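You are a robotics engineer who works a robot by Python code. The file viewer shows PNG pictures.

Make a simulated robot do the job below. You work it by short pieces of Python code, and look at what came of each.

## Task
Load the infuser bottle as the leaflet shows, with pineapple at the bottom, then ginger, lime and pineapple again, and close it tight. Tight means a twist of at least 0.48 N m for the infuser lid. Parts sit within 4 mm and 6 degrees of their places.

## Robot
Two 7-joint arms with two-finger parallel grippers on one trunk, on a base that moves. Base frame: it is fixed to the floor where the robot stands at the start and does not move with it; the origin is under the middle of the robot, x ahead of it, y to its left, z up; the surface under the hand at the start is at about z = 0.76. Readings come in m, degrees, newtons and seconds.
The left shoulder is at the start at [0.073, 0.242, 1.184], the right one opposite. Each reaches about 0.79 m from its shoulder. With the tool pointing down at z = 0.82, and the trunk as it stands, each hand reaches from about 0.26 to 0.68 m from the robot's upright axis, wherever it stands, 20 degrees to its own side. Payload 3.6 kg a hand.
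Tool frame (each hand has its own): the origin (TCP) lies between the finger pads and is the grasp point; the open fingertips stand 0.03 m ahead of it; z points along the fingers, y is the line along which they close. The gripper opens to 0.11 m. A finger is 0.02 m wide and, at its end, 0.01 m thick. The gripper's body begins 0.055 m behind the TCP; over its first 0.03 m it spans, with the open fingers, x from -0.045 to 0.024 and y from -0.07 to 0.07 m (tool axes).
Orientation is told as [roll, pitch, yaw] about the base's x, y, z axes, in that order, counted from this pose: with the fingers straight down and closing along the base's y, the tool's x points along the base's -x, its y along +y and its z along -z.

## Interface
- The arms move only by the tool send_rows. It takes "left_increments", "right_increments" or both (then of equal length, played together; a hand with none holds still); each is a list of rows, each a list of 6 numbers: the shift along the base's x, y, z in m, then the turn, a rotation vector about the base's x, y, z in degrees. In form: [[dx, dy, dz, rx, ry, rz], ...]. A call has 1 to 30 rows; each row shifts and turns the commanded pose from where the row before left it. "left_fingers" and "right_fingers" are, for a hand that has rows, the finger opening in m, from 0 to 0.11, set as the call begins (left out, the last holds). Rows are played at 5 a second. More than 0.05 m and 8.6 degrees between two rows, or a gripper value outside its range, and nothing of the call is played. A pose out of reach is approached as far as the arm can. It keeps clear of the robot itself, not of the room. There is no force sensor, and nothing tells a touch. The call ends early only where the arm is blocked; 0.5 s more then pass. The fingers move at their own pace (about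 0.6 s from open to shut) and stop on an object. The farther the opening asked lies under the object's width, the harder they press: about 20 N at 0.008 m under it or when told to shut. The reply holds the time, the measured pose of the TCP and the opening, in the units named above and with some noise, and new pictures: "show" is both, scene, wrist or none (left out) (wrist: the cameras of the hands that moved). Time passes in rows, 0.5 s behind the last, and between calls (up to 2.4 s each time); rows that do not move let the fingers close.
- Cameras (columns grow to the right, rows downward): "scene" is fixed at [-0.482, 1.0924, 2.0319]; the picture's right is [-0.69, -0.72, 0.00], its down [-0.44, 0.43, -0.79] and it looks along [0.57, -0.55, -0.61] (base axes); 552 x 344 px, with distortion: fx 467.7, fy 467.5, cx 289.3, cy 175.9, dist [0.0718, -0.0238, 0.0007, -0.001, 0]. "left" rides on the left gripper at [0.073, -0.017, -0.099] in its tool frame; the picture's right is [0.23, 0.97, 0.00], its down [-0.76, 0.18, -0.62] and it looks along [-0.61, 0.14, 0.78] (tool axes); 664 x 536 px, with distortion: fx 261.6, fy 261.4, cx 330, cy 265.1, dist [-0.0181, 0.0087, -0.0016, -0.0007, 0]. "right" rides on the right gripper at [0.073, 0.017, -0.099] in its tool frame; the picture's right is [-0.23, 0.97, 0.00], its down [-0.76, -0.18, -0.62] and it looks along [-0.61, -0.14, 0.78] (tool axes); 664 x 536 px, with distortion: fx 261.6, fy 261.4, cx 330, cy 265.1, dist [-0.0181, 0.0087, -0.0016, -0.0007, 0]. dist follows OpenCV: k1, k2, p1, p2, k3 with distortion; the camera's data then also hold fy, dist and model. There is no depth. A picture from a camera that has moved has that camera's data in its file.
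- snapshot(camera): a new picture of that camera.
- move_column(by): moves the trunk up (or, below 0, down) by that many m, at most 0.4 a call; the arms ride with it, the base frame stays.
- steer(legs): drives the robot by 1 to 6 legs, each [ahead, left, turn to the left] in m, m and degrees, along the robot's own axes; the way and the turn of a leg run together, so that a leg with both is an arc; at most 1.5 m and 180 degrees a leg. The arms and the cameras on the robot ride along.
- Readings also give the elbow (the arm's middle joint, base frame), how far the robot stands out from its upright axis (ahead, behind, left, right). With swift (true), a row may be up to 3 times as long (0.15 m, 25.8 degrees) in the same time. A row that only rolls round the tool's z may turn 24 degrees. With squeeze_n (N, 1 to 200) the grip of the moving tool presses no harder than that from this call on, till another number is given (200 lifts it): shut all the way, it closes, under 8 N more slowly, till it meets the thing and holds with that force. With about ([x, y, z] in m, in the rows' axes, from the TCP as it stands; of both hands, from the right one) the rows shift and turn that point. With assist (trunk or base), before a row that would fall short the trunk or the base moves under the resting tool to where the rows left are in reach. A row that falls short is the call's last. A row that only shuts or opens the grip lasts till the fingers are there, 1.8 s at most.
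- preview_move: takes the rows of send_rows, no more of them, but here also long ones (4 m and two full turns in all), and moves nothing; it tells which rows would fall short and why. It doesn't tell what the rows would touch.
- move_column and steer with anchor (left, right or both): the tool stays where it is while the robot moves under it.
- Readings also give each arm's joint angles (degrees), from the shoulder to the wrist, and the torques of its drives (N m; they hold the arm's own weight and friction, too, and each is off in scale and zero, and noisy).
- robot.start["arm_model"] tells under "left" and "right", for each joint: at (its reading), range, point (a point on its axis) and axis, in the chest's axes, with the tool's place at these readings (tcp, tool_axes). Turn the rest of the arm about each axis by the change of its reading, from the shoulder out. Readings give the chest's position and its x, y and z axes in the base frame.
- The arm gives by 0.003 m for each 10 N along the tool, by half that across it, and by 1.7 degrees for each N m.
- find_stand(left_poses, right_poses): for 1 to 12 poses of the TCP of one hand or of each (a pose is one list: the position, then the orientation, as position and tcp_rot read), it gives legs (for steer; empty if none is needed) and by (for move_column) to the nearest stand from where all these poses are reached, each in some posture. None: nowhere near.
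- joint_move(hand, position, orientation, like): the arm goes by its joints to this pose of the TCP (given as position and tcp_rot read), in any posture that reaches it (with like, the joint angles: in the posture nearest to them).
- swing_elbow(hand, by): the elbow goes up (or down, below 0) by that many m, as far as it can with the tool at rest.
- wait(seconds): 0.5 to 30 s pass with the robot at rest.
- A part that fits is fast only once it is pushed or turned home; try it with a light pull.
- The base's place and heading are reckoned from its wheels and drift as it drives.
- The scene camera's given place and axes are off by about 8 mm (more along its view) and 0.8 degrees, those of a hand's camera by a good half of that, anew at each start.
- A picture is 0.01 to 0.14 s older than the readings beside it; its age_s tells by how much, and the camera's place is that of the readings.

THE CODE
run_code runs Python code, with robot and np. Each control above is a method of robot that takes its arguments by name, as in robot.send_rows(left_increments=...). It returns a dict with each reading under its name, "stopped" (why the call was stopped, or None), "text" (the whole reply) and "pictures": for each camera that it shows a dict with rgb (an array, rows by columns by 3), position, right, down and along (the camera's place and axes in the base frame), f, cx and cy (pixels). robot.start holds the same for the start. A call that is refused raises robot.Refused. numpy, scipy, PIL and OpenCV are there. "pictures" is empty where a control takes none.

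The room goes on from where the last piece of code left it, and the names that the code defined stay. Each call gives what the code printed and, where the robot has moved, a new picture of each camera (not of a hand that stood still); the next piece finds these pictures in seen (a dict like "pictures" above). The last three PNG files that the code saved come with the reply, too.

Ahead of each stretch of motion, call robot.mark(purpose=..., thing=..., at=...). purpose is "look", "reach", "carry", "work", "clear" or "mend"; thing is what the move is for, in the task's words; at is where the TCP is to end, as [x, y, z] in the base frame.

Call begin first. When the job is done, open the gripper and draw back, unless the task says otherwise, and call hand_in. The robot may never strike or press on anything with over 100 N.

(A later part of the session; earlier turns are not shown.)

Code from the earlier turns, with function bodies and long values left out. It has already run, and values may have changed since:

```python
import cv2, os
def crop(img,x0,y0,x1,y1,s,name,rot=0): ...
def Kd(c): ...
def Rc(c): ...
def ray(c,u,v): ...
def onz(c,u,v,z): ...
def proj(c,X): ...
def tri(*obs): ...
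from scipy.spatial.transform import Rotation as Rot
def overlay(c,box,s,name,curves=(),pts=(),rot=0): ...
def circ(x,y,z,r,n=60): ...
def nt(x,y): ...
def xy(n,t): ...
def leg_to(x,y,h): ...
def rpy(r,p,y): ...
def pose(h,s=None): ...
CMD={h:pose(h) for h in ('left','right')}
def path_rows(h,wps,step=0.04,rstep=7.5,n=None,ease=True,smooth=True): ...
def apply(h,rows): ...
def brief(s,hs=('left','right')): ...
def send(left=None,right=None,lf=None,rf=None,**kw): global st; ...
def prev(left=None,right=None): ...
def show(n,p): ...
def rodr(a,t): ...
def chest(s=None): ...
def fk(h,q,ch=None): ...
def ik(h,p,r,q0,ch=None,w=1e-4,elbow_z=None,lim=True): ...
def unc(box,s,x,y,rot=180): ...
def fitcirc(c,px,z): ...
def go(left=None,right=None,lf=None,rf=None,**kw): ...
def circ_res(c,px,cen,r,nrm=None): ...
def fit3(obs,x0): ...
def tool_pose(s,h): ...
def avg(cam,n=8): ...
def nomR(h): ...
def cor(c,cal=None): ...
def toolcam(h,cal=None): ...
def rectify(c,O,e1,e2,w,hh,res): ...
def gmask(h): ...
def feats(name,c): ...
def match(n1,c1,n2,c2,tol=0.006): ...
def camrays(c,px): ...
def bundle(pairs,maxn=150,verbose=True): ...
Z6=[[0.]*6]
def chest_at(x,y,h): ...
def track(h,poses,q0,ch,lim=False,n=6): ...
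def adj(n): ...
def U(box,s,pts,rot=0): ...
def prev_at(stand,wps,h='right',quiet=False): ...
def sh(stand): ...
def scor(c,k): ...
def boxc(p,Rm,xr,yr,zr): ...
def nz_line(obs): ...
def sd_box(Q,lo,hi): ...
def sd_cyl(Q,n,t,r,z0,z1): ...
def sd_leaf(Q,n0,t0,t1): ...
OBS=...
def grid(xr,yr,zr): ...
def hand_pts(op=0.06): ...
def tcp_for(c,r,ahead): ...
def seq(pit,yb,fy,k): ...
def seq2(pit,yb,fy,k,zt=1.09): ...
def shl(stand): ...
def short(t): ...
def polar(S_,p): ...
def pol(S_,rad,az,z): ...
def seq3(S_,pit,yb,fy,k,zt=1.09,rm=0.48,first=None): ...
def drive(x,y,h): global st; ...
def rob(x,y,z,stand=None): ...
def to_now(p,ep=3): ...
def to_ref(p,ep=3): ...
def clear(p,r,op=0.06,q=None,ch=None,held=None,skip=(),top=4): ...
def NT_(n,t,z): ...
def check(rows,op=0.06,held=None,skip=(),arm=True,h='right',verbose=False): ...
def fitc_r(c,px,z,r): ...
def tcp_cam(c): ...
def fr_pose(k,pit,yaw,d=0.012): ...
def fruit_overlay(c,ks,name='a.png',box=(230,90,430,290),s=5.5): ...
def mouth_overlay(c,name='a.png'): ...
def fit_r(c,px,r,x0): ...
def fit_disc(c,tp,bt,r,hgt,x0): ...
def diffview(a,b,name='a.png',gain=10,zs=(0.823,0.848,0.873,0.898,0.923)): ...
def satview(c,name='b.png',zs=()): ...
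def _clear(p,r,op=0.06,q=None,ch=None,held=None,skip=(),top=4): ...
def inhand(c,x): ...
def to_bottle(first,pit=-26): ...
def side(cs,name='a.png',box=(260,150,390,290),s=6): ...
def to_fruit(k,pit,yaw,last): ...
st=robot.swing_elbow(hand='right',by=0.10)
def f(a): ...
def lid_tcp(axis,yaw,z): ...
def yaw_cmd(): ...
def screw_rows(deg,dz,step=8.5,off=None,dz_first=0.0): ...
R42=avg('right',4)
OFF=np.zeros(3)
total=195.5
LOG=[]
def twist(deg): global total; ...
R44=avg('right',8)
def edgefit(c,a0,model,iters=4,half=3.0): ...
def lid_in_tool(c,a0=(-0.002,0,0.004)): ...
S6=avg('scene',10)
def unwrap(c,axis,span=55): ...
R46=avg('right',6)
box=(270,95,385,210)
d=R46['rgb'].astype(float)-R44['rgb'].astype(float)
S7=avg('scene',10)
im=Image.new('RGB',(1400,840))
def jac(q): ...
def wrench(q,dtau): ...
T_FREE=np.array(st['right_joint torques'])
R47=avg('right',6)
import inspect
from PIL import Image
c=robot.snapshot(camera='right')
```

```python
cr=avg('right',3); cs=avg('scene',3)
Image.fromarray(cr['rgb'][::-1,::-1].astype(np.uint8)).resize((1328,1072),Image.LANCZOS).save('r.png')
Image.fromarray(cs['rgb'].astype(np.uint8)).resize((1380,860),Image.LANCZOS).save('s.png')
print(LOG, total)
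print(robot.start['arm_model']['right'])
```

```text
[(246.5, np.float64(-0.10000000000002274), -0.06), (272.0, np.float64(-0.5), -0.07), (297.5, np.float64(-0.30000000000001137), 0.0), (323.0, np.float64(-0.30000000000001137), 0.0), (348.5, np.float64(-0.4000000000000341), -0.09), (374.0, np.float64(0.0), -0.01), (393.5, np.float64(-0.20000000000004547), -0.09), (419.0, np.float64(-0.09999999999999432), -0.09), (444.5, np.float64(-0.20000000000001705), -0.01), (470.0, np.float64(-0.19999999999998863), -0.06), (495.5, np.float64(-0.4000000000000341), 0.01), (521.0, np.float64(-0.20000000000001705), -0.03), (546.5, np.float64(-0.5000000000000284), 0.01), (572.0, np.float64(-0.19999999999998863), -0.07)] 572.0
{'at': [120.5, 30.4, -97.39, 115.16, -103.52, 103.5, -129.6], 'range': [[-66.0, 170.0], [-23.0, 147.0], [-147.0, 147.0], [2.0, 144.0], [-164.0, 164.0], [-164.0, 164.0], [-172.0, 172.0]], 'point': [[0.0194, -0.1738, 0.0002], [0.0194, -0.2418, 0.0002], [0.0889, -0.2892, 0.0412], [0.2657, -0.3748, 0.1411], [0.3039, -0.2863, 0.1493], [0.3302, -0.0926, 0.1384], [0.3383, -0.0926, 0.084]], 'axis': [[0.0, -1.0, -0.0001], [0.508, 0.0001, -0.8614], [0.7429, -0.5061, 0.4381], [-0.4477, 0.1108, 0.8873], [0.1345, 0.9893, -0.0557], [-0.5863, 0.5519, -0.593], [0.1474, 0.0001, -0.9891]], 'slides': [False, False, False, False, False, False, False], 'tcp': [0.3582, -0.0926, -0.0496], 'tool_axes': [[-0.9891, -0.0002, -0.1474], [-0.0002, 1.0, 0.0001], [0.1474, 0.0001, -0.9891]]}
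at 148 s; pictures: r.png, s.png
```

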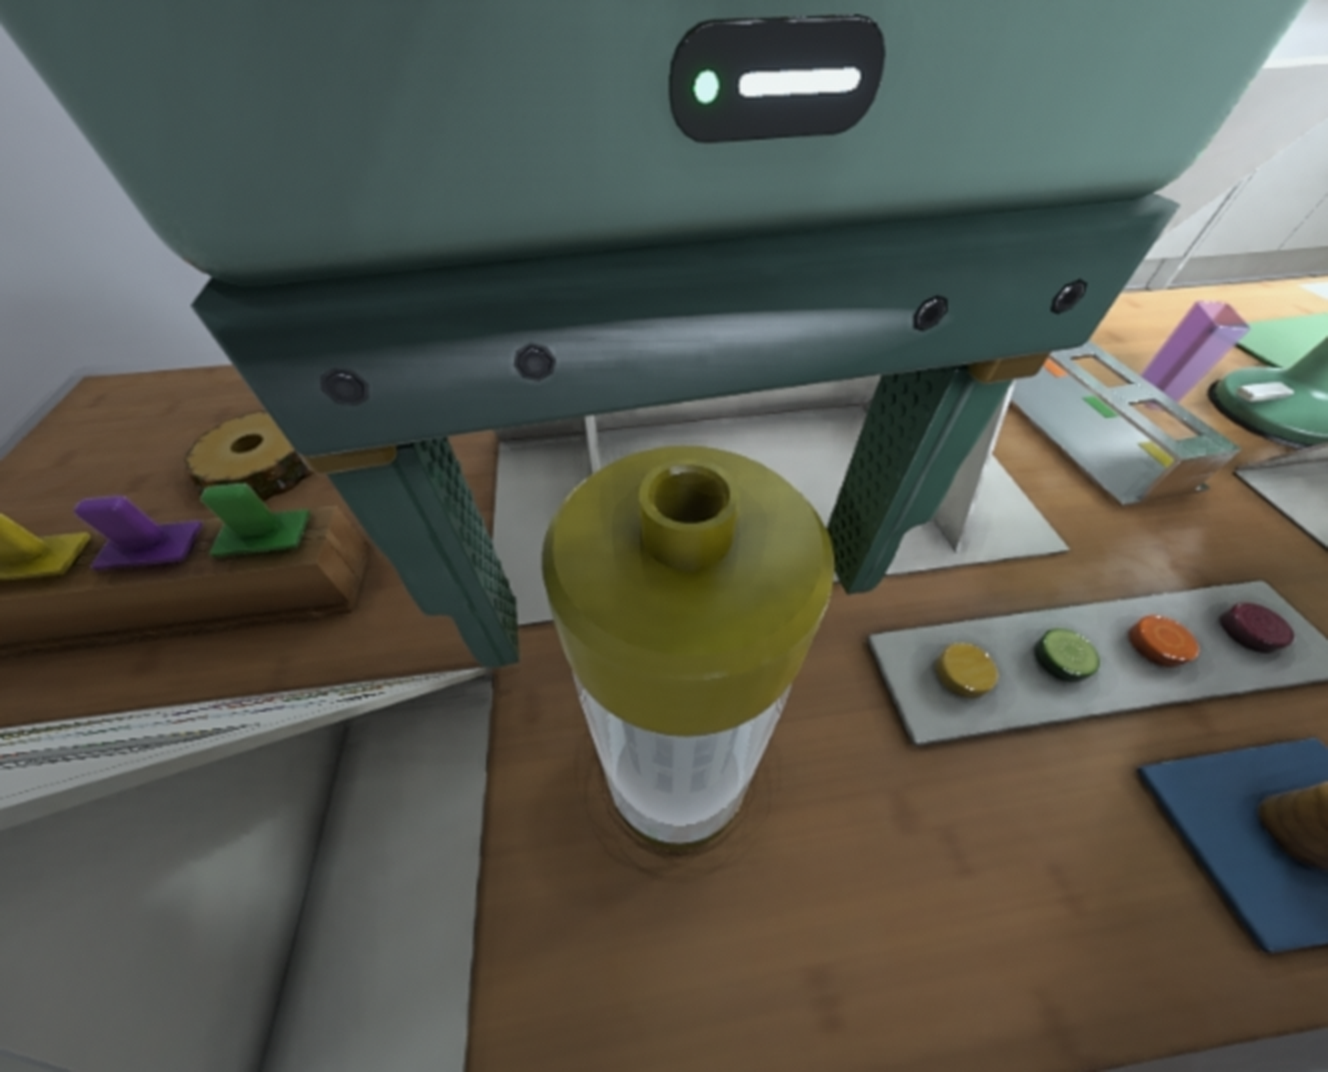

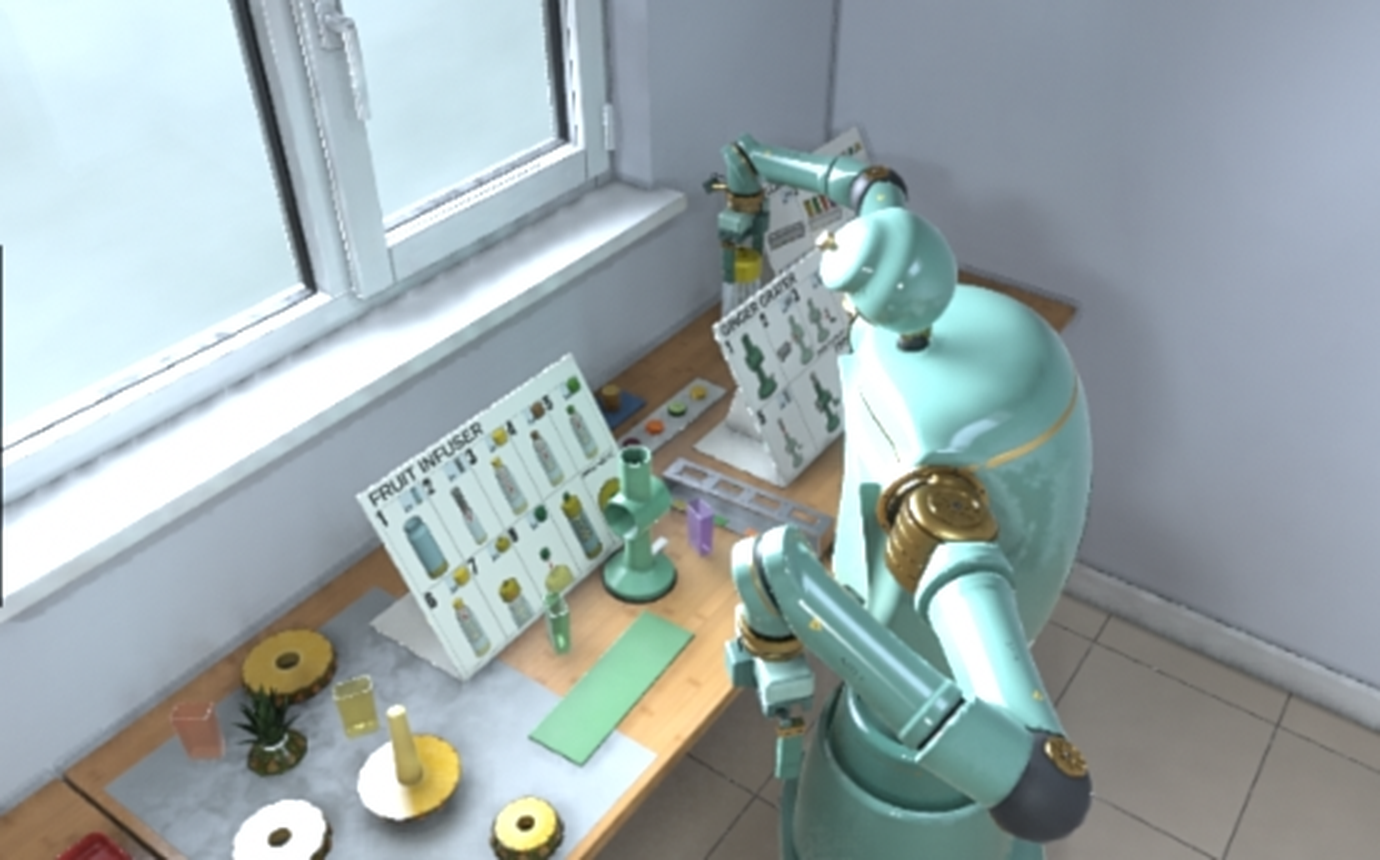

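```python
robot.mark(purpose='work',thing='infuser lid',at=[0.88,-0.265,0.958])
s=send(right=[[0.0016,0.0005,0,0,0,0],[0.]*6,[0.]*6,[0.]*6,[0,0,-0.005,0,0,0],[0,0,-0.005,0,0,0]],rf=0.0)
q=s['right_joint angles']; tau=np.array(s['right_joint torques']); print(tau, wrench(q,tau-T_FREE).round(2))
c0=avg('right',3)
print(lid_in_tool(c0))
AX=np.array([0.8803,-0.2647])
az,im=unwrap(c0,AX); UW=[(total,az,im)]
Image.fromarray(c0['rgb'][::-1,::-1].astype(np.uint8)).resize((1328,1072),Image.LANCZOS).save('r.png')
```

```text
t 149.4 stopped: None
right [0.8781, -0.2627, 0.9664] [0.0, 0.0, -163.7] open 0.0693 | cmd [ 0.8799 -0.2653  0.9578] [   0.     0.  -163.5]
   q [70.4, 99.5, -71.5, 61.0, -111.9, 100.4, -38.0] tau [1.28, 3.72, 0.27, 1.15, 0.28, -0.26, -0.05] elbow [0.5934, -0.2817, 1.1824]
[ 1.28  3.72  0.27  1.15  0.28 -0.26 -0.05] [ -1.78   1.18 -21.52  -0.05  -0.66  -0.04]
(array([ 0.001 , -0.    , -0.0009]), 0.7114722743795866)
at 149 s; pictures: scene, right, r.png
```

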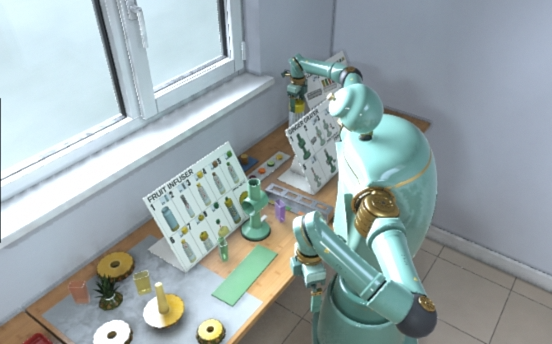

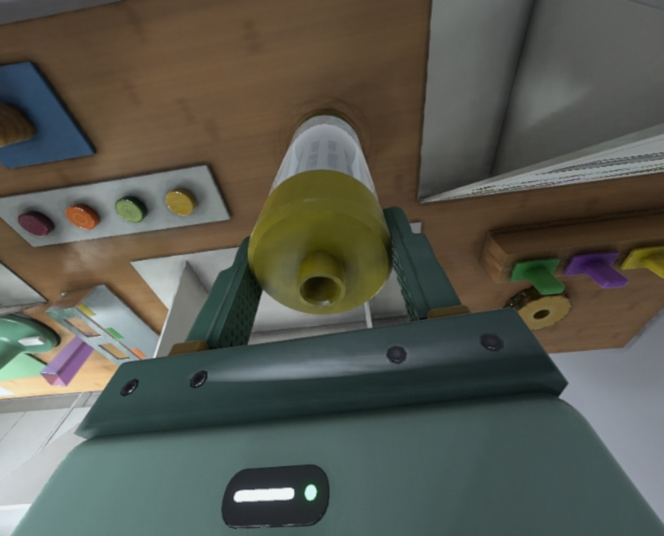

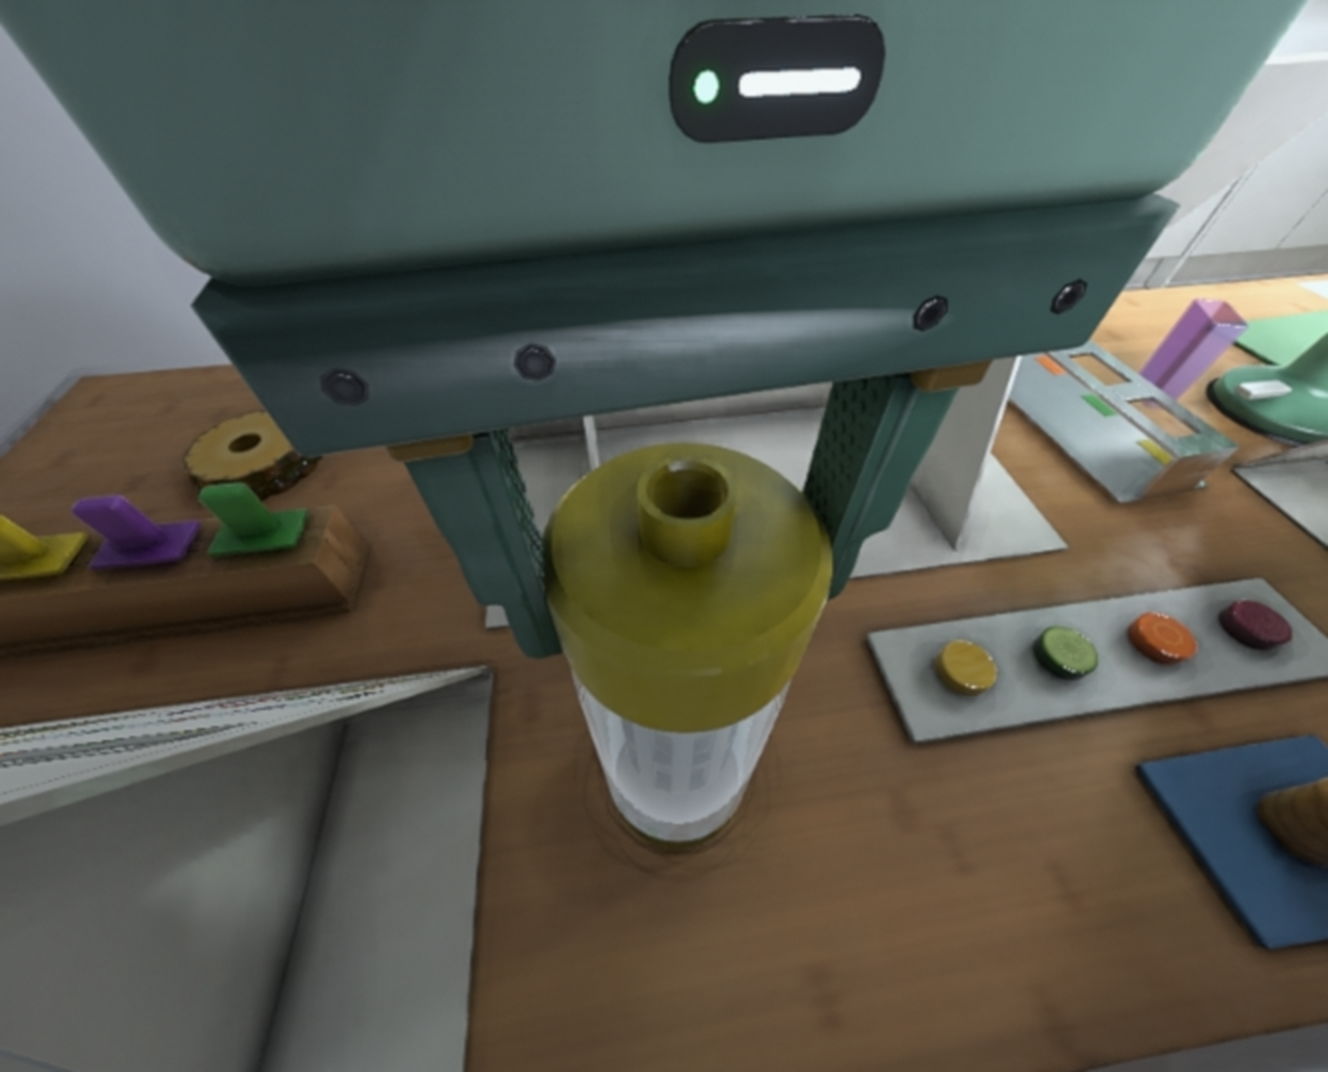

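```python
def step(deg):
    lag,t7=twist(deg)
    q=st['right_joint angles']; tau=np.array(st['right_joint torques']); print('   wrench',wrench(q,tau-T_FREE).round(2))
    c=avg('right',3); az,im=unwrap(c,AX); UW.append((total,az,im)); print('   lid',lid_in_tool(c))
    globals()['clast']=c
    return lag,t7
for i in range(3):
    lag,t7=step(17)
    if abs(t7+0.05)>0.25 or lag>0.4: break
def showuw(UW):
    lo=min(np.unwrap([u[1][0] for u in UW],period=360)); starts=np.unwrap([u[1][0] for u in UW],period=360); W=int((max(starts)-lo)*2+221)
    out=np.zeros((62*len(UW),W,3),np.uint8)
    for i,(u,s0) in enumerate(zip(UW,starts)):
        k=int(round((s0-lo)*2)); im=u[2].astype(float); g=im.mean(2); m=np.median(g[:,70:150]); im=np.clip((im-m)*4+128,0,255)
        out[62*i:62*i+60,k:k+im.shape[1]]=im
    Image.fromarray(out).resize((W*3,out.shape[0]*3),Image.BICUBIC).save('uw.png')
showuw(UW)
```

```text
total 589 lag -0.20 t7 0.06 q7 -20.7 pos [0.8779, -0.2624, 0.9662] cmdz 0.9576 open 0.0693 tau [0.57, 3.51, 0.76, 1.26, 0.29, -0.12, 0.06] None
   wrench [ -1.71   2.   -20.85  -0.24  -0.53  -0.15]
   lid (array([ 0.0011, -0.    , -0.001 ]), 0.6901542586016631)
total 606 lag -0.20 t7 -0.06 q7 -3.3 pos [0.8781, -0.2624, 0.966] cmdz 0.9574 open 0.0693 tau [0.71, 4.26, -0.74, 1.16, 0.33, 0.1, -0.06] None
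   wrench [ -4.85   0.04 -22.97   0.14  -0.78  -0.03]
   lid (array([ 0.0011,  0.    , -0.0012]), 0.7093158214238465)
total 623 lag -0.10 t7 -0.08 q7 13.7 pos [0.8801, -0.2639, 0.965] cmdz 0.9572 open 0.0693 tau [0.29, 4.44, 0.72, 0.44, 0.03, 0.16, -0.08] None
   wrench [ -0.89  -0.39 -19.03  -0.08   0.1   -0.02]
   lid (array([ 0.001 ,  0.    , -0.0013]), 0.6719423215907744)
at 152 s; pictures: scene, right, uw.png
```

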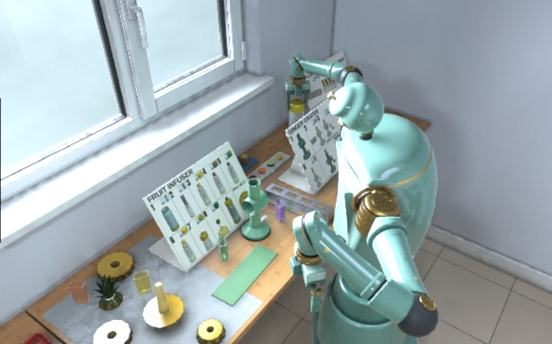

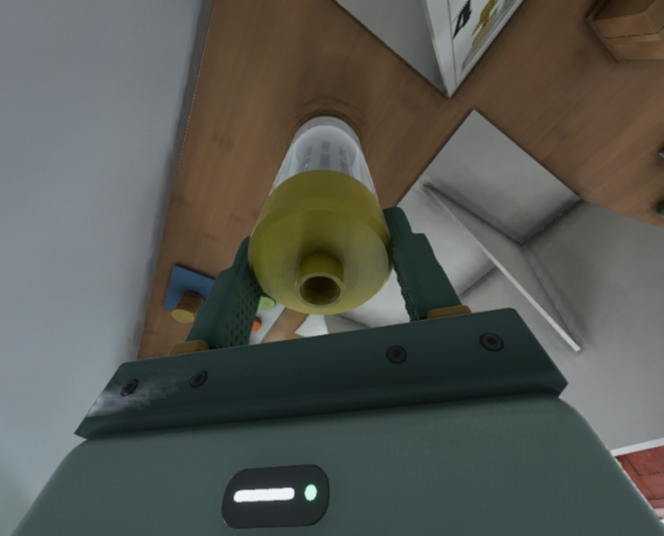

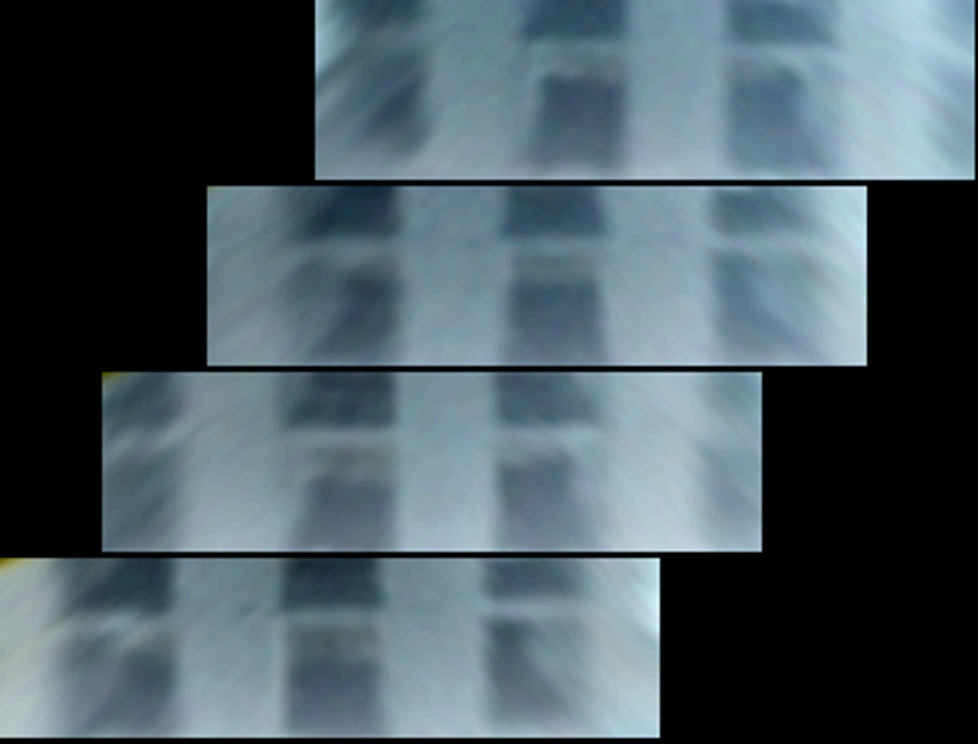

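```python
for i in range(3):
    lag,t7=step(25.5)
    if abs(t7+0.05)>0.2 or lag>0.3: break
showuw(UW)
```

```text
total 648 lag -0.20 t7 0.04 q7 39.1 pos [0.88, -0.2634, 0.9647] cmdz 0.9568 open 0.0693 tau [1.26, 4.33, -0.11, 0.8, 0.25, -0.01, 0.04] None
   wrench [ -1.79   0.57 -21.53   0.    -0.44  -0.14]
   lid (array([ 0.0011,  0.0002, -0.0016]), 1.2507464604297989)
total 674 lag -0.10 t7 -0.06 q7 64.5 pos [0.8804, -0.2634, 0.9645] cmdz 0.9565 open 0.0693 tau [0.58, 4.78, -0.29, 0.27, 0.36, -0.01, -0.06] None
   wrench [ -1.66  -1.53 -22.77   0.48  -0.37  -0.03]
   lid (array([ 0.001 ,  0.0002, -0.0013]), 0.7128430626338381)
total 700 lag -0.30 t7 -0.08 q7 90.1 pos [0.8795, -0.2636, 0.9646] cmdz 0.9562 open 0.0693 tau [0.69, 4.24, -0.89, 1.14, 0.41, 0.18, -0.08] None
   wrench [ -4.62   0.2  -23.52   0.18  -0.67  -0.01]
   lid (array([ 0.001 ,  0.0001, -0.0012]), 0.7135221954916108)
at 155 s; pictures: scene, right, uw.png
```

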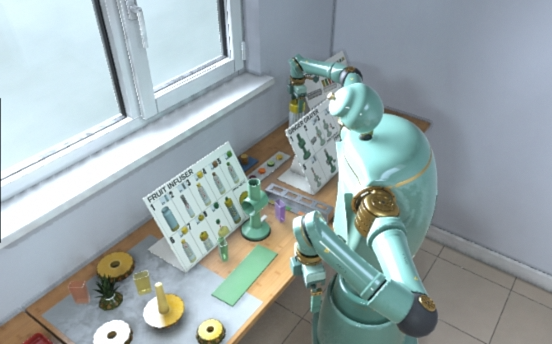

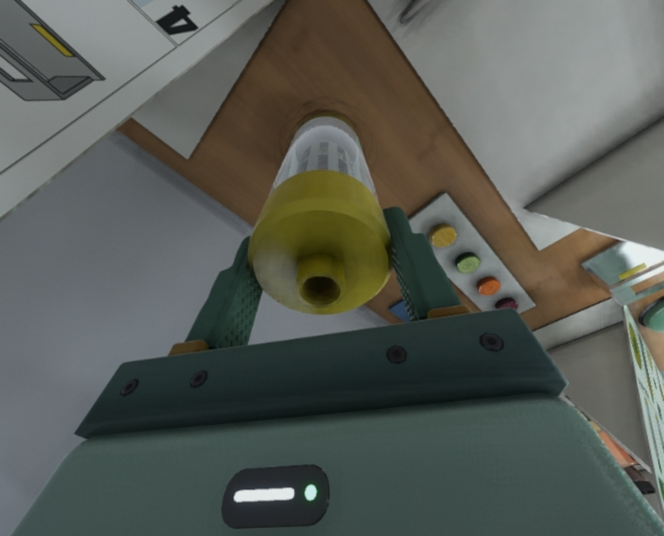

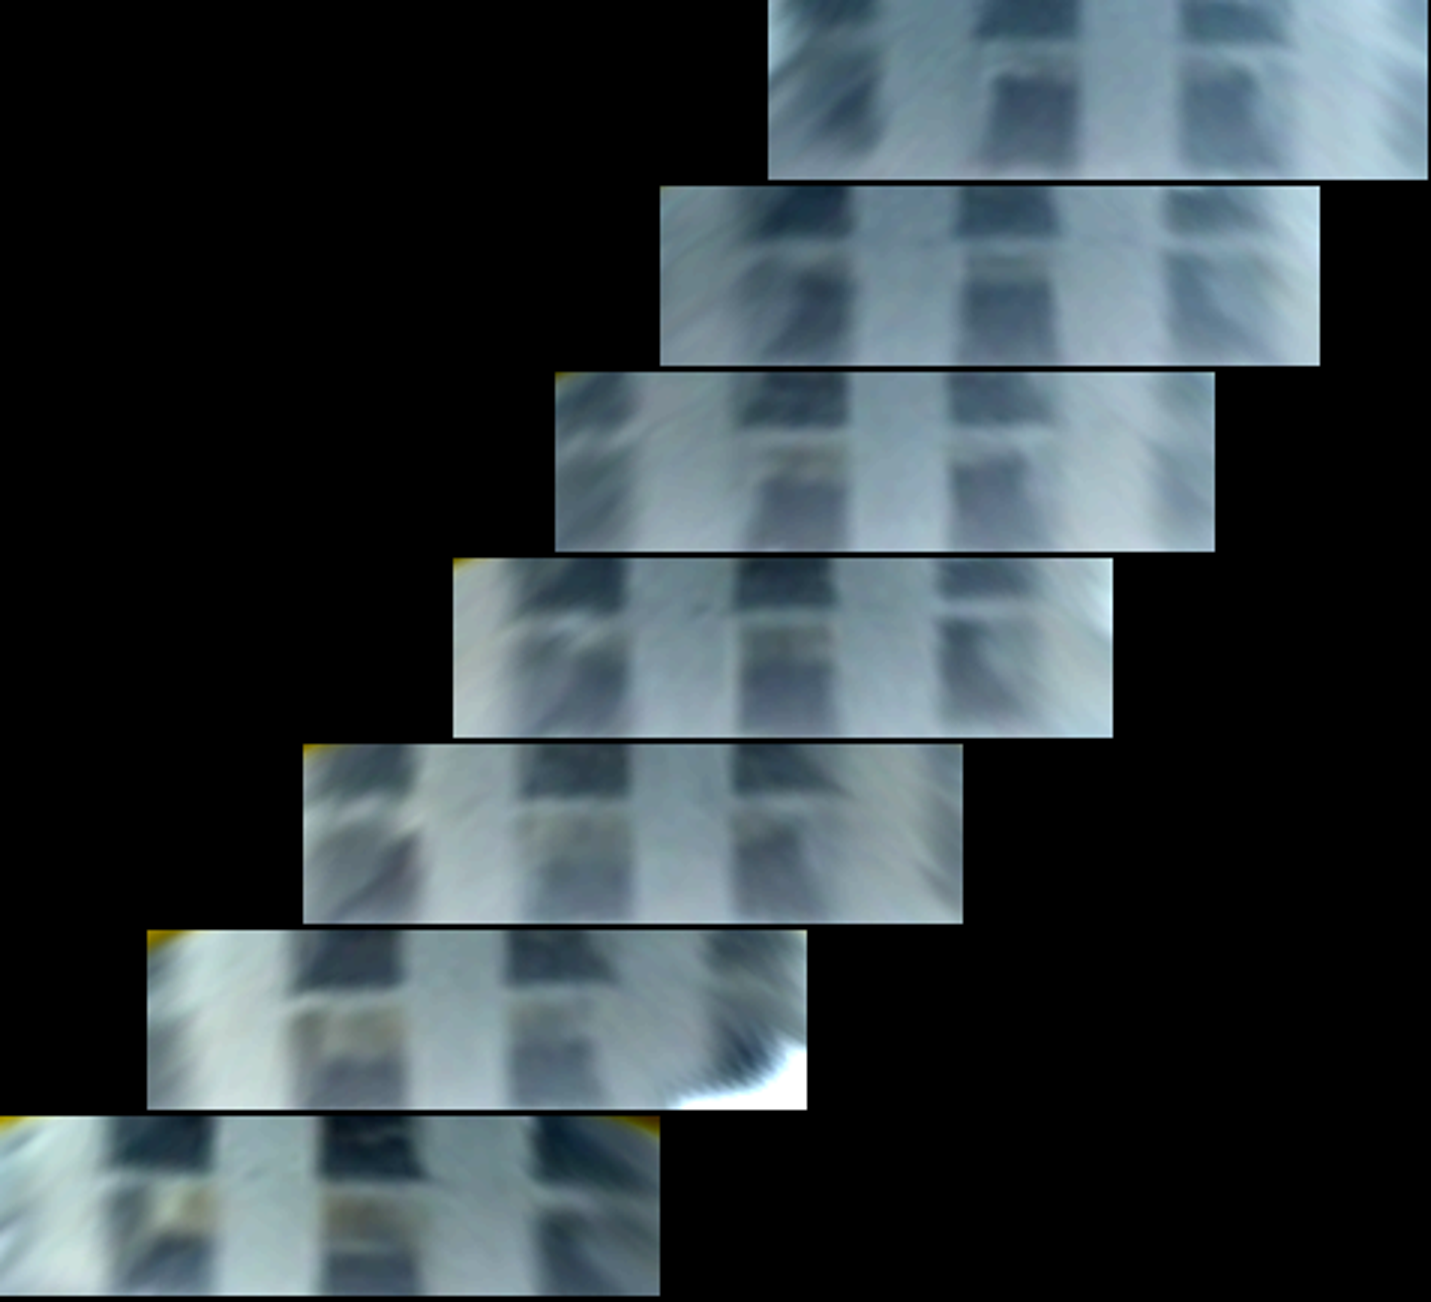

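```python
for i in range(3):
    lag,t7=step(25.5 if i<2 else 24)
    if abs(t7+0.05)>0.2 or lag>0.3: break
showuw(UW[-5:])
```

```text
total 725 lag -0.00 t7 -0.04 q7 115.0 pos [0.8794, -0.2638, 0.9644] cmdz 0.9559 open 0.0693 tau [0.59, 3.18, -0.37, 1.17, 0.73, 0.33, -0.04] None
   wrench [ -1.19   1.97 -23.98   0.18  -0.05  -0.06]
   lid (array([ 0.0011, -0.    , -0.0013]), 0.7111013001297131)
total 750 lag -0.30 t7 -0.04 q7 141.0 pos [0.8787, -0.2645, 0.9644] cmdz 0.9556 open 0.0693 tau [0.54, 3.34, -0.6, 0.81, 0.59, 0.55, -0.04] None
   wrench [ -0.64   1.12 -23.41   0.18   0.34  -0.06]
   lid (array([ 0.0011,  0.0001, -0.0012]), 0.8549422242536289)
total 774 lag 0.10 t7 0.22 q7 164.7 pos [0.8769, -0.2638, 0.9647] cmdz 0.9553 open 0.0693 tau [1.31, 2.44, 1.0, 1.09, 0.35, -0.48, 0.22] None
   wrench [  3.64   3.41 -22.46  -0.31  -0.2   -0.32]
   lid (array([ 0.0012, -0.    , -0.0013]), 0.8840504329258947)
at 158 s; pictures: scene, right, uw.png
```

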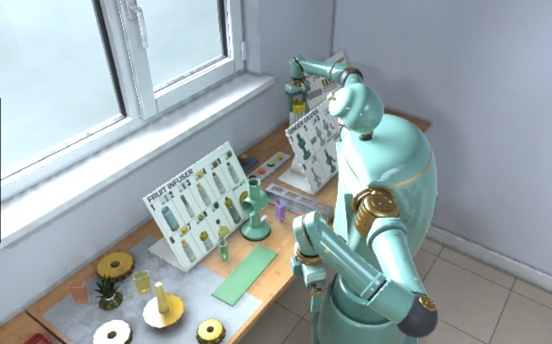

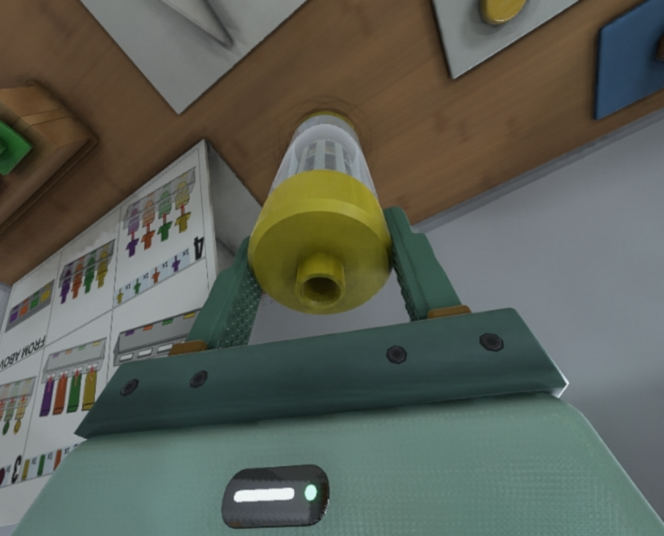

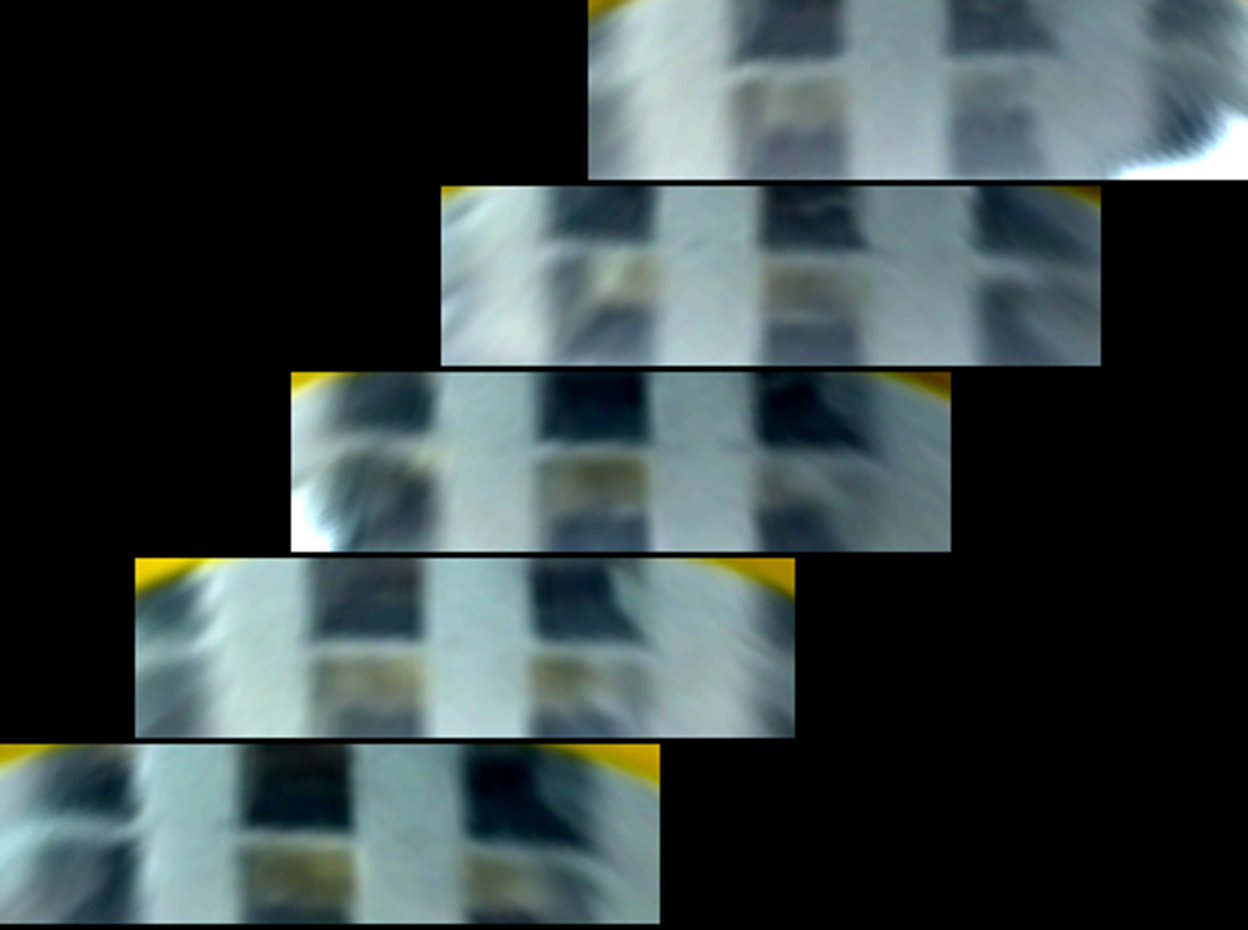

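```python
for i in range(2):
    s=robot.wait(seconds=0.5); print(s['clock'],s['right_position'],s['right_tcp_rot'],round(yaw_cmd(),2),s['right_joint torques'])
st=s
print(s['text'])
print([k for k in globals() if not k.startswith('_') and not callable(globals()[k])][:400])
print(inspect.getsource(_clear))
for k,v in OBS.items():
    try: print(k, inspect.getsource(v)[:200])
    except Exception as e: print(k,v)
```

```text
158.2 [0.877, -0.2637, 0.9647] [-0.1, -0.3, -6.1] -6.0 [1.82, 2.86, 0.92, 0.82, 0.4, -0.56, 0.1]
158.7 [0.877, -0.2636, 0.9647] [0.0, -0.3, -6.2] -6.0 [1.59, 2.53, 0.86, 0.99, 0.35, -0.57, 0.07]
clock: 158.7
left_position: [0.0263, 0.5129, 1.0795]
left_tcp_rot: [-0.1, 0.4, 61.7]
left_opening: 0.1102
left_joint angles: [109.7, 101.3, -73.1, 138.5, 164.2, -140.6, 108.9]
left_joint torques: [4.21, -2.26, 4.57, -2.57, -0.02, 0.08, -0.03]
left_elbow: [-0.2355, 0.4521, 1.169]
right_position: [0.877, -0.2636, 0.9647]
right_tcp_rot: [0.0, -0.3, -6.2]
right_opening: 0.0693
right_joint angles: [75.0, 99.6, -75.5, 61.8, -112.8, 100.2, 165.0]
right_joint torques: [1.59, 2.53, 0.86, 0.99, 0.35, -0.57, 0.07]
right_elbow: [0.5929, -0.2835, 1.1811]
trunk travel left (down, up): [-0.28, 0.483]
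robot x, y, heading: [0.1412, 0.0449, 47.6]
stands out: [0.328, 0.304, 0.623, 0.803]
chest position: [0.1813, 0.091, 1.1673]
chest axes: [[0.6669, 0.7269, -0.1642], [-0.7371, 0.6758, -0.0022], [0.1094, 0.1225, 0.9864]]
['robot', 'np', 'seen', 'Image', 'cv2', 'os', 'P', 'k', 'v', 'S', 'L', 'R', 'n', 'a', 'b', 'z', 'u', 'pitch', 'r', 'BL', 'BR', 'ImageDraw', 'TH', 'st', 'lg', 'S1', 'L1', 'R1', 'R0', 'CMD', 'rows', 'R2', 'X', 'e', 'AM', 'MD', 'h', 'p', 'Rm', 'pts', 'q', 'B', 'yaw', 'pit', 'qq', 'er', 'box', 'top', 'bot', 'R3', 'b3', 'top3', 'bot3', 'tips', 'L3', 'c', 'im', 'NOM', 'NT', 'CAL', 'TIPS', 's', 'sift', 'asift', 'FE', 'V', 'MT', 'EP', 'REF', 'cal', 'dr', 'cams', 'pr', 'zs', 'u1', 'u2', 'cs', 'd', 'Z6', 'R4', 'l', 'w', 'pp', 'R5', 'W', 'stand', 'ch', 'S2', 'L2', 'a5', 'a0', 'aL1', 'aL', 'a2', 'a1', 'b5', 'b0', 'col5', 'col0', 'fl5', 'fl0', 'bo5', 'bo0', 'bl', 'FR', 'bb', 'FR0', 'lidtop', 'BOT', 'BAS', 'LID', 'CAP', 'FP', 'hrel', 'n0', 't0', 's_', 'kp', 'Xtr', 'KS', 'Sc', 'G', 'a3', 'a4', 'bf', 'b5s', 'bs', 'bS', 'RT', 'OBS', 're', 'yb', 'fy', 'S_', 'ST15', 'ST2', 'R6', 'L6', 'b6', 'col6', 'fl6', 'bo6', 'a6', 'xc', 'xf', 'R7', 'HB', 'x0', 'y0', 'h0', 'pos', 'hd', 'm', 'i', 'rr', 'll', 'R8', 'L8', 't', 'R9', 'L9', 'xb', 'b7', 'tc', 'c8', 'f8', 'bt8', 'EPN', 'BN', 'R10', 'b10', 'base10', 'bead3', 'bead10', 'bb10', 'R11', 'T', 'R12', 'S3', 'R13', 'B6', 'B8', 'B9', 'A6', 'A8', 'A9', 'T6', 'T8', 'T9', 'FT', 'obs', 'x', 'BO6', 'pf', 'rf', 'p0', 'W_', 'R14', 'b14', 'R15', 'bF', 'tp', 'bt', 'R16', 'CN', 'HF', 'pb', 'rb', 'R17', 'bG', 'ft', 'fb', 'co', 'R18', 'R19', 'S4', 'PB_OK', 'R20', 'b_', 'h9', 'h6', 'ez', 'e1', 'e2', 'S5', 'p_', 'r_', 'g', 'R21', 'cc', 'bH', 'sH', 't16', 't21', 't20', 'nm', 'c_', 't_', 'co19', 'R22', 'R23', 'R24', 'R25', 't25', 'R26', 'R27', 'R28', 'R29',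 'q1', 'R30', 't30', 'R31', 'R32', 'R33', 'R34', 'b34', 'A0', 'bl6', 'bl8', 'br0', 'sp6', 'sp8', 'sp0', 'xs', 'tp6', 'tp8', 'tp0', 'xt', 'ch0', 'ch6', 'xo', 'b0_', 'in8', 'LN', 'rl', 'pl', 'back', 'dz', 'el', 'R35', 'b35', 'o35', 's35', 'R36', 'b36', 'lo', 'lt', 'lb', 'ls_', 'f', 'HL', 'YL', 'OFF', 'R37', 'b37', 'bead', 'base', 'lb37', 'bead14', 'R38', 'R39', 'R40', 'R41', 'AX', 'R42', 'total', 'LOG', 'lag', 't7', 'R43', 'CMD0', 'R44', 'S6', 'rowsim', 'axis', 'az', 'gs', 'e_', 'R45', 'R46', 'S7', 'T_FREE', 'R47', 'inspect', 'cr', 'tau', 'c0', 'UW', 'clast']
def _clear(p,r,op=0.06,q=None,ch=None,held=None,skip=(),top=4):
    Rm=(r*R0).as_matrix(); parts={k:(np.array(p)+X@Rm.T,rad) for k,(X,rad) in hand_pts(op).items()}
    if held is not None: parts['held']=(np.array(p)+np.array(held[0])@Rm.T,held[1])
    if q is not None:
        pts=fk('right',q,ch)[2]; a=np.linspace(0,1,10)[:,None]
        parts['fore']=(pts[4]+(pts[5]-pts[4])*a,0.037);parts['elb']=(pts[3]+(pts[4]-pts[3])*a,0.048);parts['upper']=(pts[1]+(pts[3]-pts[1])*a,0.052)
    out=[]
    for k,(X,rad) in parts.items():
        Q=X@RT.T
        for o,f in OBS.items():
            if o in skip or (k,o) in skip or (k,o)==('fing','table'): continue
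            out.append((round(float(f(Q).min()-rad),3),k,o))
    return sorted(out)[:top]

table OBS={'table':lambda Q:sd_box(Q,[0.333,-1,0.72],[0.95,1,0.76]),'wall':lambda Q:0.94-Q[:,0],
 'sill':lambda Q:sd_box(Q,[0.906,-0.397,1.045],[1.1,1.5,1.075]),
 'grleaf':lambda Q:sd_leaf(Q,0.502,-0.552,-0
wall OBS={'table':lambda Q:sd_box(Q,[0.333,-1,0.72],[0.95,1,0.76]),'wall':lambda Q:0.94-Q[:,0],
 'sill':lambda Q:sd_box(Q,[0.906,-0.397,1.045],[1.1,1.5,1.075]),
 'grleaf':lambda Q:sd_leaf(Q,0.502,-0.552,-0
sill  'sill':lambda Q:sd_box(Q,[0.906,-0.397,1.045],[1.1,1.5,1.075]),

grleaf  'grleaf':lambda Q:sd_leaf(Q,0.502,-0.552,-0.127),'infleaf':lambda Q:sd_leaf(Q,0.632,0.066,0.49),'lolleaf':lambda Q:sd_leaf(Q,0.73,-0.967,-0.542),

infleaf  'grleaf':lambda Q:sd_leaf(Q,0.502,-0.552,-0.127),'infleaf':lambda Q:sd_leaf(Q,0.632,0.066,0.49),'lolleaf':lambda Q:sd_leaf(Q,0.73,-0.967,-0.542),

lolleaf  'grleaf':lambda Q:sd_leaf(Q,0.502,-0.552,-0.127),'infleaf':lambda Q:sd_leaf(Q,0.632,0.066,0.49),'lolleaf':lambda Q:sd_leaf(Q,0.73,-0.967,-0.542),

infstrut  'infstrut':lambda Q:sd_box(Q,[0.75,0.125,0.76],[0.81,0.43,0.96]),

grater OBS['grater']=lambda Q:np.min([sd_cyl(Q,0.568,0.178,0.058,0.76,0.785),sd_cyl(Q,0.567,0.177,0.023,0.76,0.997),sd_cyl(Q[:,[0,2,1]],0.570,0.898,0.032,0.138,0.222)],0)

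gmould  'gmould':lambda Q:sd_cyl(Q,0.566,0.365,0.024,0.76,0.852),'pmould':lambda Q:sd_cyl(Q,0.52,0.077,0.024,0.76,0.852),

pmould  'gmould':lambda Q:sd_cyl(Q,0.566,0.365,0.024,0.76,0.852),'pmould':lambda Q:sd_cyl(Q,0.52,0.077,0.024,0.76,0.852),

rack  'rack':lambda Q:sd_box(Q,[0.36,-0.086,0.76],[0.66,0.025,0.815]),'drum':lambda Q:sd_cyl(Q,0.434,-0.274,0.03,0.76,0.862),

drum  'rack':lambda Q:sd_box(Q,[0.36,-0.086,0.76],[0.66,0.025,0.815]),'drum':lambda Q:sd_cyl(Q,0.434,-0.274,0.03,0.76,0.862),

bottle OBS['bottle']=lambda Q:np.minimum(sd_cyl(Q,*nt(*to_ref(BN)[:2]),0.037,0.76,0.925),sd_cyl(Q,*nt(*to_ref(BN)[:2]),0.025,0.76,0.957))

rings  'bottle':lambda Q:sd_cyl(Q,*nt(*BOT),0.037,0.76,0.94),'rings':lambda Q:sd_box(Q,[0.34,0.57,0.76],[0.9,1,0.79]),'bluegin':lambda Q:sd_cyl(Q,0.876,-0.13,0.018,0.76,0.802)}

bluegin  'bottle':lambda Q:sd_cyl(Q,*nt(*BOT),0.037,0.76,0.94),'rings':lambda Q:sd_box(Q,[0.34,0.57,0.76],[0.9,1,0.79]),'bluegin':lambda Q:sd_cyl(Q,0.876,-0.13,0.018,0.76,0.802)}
at 159 s; pictures: scene
```

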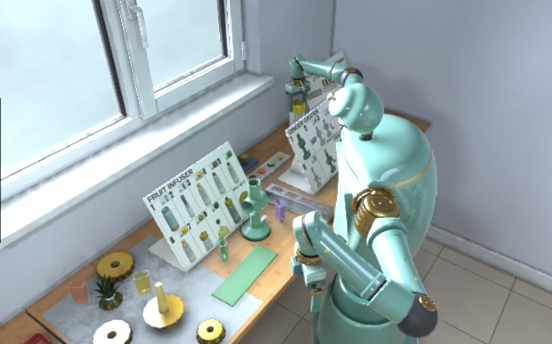

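```python
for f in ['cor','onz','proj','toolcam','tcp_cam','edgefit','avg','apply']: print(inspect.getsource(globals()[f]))
g0=cv2.cvtColor(cr['rgb'].astype(np.uint8),cv2.COLOR_RGB2GRAY); g1=cv2.cvtColor(c0['rgb'].astype(np.uint8),cv2.COLOR_RGB2GRAY)
mask=np.zeros_like(g0); mask[20:300,:200]=255; mask[20:300,470:]=255
P0=cv2.goodFeaturesToTrack(g0,60,0.02,8,mask=mask); P1,ok,err=cv2.calcOpticalFlowPyrLK(g0,g1,P0,None,winSize=(13,13))
P0=P0[:,0];P1=P1[:,0]
cc=cor(cr)
X0=np.array([onz(cc,u,0.765) for u in P0]); X1=np.array([onz(cc,u,0.765) for u in P1])
D=(X1-X0)[:,:2]; print(np.c_[P0,X0[:,:2],D*1000].round(2)[:40]); print(np.median(D,0))
print(cr['position'],c0['position'])
```

```text
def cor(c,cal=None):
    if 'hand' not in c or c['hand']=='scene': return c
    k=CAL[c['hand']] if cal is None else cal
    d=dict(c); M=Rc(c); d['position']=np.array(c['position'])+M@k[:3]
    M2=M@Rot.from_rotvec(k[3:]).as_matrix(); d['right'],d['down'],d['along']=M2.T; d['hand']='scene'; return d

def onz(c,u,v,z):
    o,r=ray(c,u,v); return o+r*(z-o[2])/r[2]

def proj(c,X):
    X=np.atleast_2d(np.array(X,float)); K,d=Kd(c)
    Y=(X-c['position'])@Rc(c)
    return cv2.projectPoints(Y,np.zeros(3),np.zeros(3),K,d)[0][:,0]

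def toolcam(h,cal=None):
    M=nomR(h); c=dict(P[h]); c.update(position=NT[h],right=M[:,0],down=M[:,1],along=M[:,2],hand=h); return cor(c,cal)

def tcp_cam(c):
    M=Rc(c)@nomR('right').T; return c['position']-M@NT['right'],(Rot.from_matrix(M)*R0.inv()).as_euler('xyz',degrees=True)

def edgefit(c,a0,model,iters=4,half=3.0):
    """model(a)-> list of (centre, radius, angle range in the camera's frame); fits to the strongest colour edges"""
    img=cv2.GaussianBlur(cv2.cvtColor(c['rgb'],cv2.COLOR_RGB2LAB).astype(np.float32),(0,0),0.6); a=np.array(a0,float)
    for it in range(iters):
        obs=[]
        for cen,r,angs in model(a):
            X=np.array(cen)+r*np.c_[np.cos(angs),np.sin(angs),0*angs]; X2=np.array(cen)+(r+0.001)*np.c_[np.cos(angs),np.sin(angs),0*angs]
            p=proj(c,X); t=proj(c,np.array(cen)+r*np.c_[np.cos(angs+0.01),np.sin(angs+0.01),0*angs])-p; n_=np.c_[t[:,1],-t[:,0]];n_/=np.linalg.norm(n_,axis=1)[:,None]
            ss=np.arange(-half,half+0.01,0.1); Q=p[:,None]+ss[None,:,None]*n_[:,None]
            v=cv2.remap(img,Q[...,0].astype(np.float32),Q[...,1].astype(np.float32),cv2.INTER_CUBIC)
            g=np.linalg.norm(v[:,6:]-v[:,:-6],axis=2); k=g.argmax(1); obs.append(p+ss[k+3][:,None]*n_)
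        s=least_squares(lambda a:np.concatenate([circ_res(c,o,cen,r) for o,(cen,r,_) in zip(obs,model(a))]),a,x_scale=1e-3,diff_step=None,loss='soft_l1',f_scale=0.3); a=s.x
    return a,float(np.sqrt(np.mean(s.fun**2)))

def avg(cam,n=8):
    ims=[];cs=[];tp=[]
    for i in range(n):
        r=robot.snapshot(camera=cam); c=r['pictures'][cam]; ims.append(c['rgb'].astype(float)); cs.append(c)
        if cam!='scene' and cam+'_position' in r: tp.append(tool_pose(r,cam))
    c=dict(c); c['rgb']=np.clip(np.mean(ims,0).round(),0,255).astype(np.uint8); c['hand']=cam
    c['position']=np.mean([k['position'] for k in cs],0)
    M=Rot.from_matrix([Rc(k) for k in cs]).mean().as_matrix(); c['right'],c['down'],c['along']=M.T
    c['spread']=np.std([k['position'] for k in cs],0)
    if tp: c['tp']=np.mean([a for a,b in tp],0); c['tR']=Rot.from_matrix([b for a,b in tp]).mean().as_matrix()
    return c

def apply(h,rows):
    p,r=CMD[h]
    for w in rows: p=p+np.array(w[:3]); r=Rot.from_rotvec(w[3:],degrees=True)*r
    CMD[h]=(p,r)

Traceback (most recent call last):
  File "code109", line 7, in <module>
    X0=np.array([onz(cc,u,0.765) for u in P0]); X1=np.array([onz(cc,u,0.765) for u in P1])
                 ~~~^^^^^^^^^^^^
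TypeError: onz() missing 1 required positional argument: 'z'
at 159 s; pictures: none, as the robot has not moved
```

```python
X0=np.array([onz(cc,*u,0.765) for u in P0]); X1=np.array([onz(cc,*u,0.765) for u in P1])
D=(X1-X0)[:,:2]; print(np.c_[P0,X0[:,:2],D*1000].round(2)[:40]); print(np.median(D,0))
print(cr['position'],c0['position'],tcp_cam(cr),tcp_cam(c0),tcp_cam(clast))
im=side([cr,c0,clast],box=(250,90,410,330),s=4)
print(type(im)); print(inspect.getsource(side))
```

```text
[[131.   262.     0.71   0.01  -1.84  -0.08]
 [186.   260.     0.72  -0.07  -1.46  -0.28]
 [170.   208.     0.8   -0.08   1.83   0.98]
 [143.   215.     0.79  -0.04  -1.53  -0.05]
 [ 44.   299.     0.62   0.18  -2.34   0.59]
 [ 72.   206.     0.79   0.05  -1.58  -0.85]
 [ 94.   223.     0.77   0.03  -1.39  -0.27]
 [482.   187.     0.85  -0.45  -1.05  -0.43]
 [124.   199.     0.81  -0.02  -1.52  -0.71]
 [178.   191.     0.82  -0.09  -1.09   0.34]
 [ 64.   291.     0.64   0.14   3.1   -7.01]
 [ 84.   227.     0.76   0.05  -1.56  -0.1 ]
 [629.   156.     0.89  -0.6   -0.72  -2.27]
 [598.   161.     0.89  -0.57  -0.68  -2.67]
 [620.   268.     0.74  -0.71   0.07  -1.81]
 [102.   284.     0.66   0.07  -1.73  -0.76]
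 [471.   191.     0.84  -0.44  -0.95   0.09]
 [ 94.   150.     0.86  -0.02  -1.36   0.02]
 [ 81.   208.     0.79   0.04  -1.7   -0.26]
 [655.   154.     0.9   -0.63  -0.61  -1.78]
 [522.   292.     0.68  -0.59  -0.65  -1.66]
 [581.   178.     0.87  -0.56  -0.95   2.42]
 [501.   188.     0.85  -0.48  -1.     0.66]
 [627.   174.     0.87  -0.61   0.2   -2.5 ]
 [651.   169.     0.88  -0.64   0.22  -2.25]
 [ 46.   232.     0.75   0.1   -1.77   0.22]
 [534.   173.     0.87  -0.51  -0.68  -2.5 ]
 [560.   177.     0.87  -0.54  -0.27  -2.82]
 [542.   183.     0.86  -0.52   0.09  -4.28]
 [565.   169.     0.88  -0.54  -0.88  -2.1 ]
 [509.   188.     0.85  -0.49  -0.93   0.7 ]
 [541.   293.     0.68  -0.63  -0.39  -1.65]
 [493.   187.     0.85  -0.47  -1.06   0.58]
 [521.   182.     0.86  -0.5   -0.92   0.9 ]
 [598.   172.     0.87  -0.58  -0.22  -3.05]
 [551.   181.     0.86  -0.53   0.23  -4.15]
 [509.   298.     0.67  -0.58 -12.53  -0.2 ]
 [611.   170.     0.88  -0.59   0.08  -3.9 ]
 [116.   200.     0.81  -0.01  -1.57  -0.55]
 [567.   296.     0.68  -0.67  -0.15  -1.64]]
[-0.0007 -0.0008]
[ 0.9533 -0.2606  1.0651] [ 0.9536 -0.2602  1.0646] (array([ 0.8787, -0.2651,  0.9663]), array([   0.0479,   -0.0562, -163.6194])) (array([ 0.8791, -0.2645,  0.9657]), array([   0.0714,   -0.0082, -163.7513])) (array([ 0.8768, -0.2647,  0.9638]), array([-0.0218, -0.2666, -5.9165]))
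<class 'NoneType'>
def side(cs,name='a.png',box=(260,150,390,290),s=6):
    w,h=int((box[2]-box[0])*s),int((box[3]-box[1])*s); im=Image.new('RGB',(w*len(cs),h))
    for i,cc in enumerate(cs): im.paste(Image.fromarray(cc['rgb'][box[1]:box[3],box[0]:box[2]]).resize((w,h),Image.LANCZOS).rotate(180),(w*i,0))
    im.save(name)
at 159 s; pictures: a.png
```

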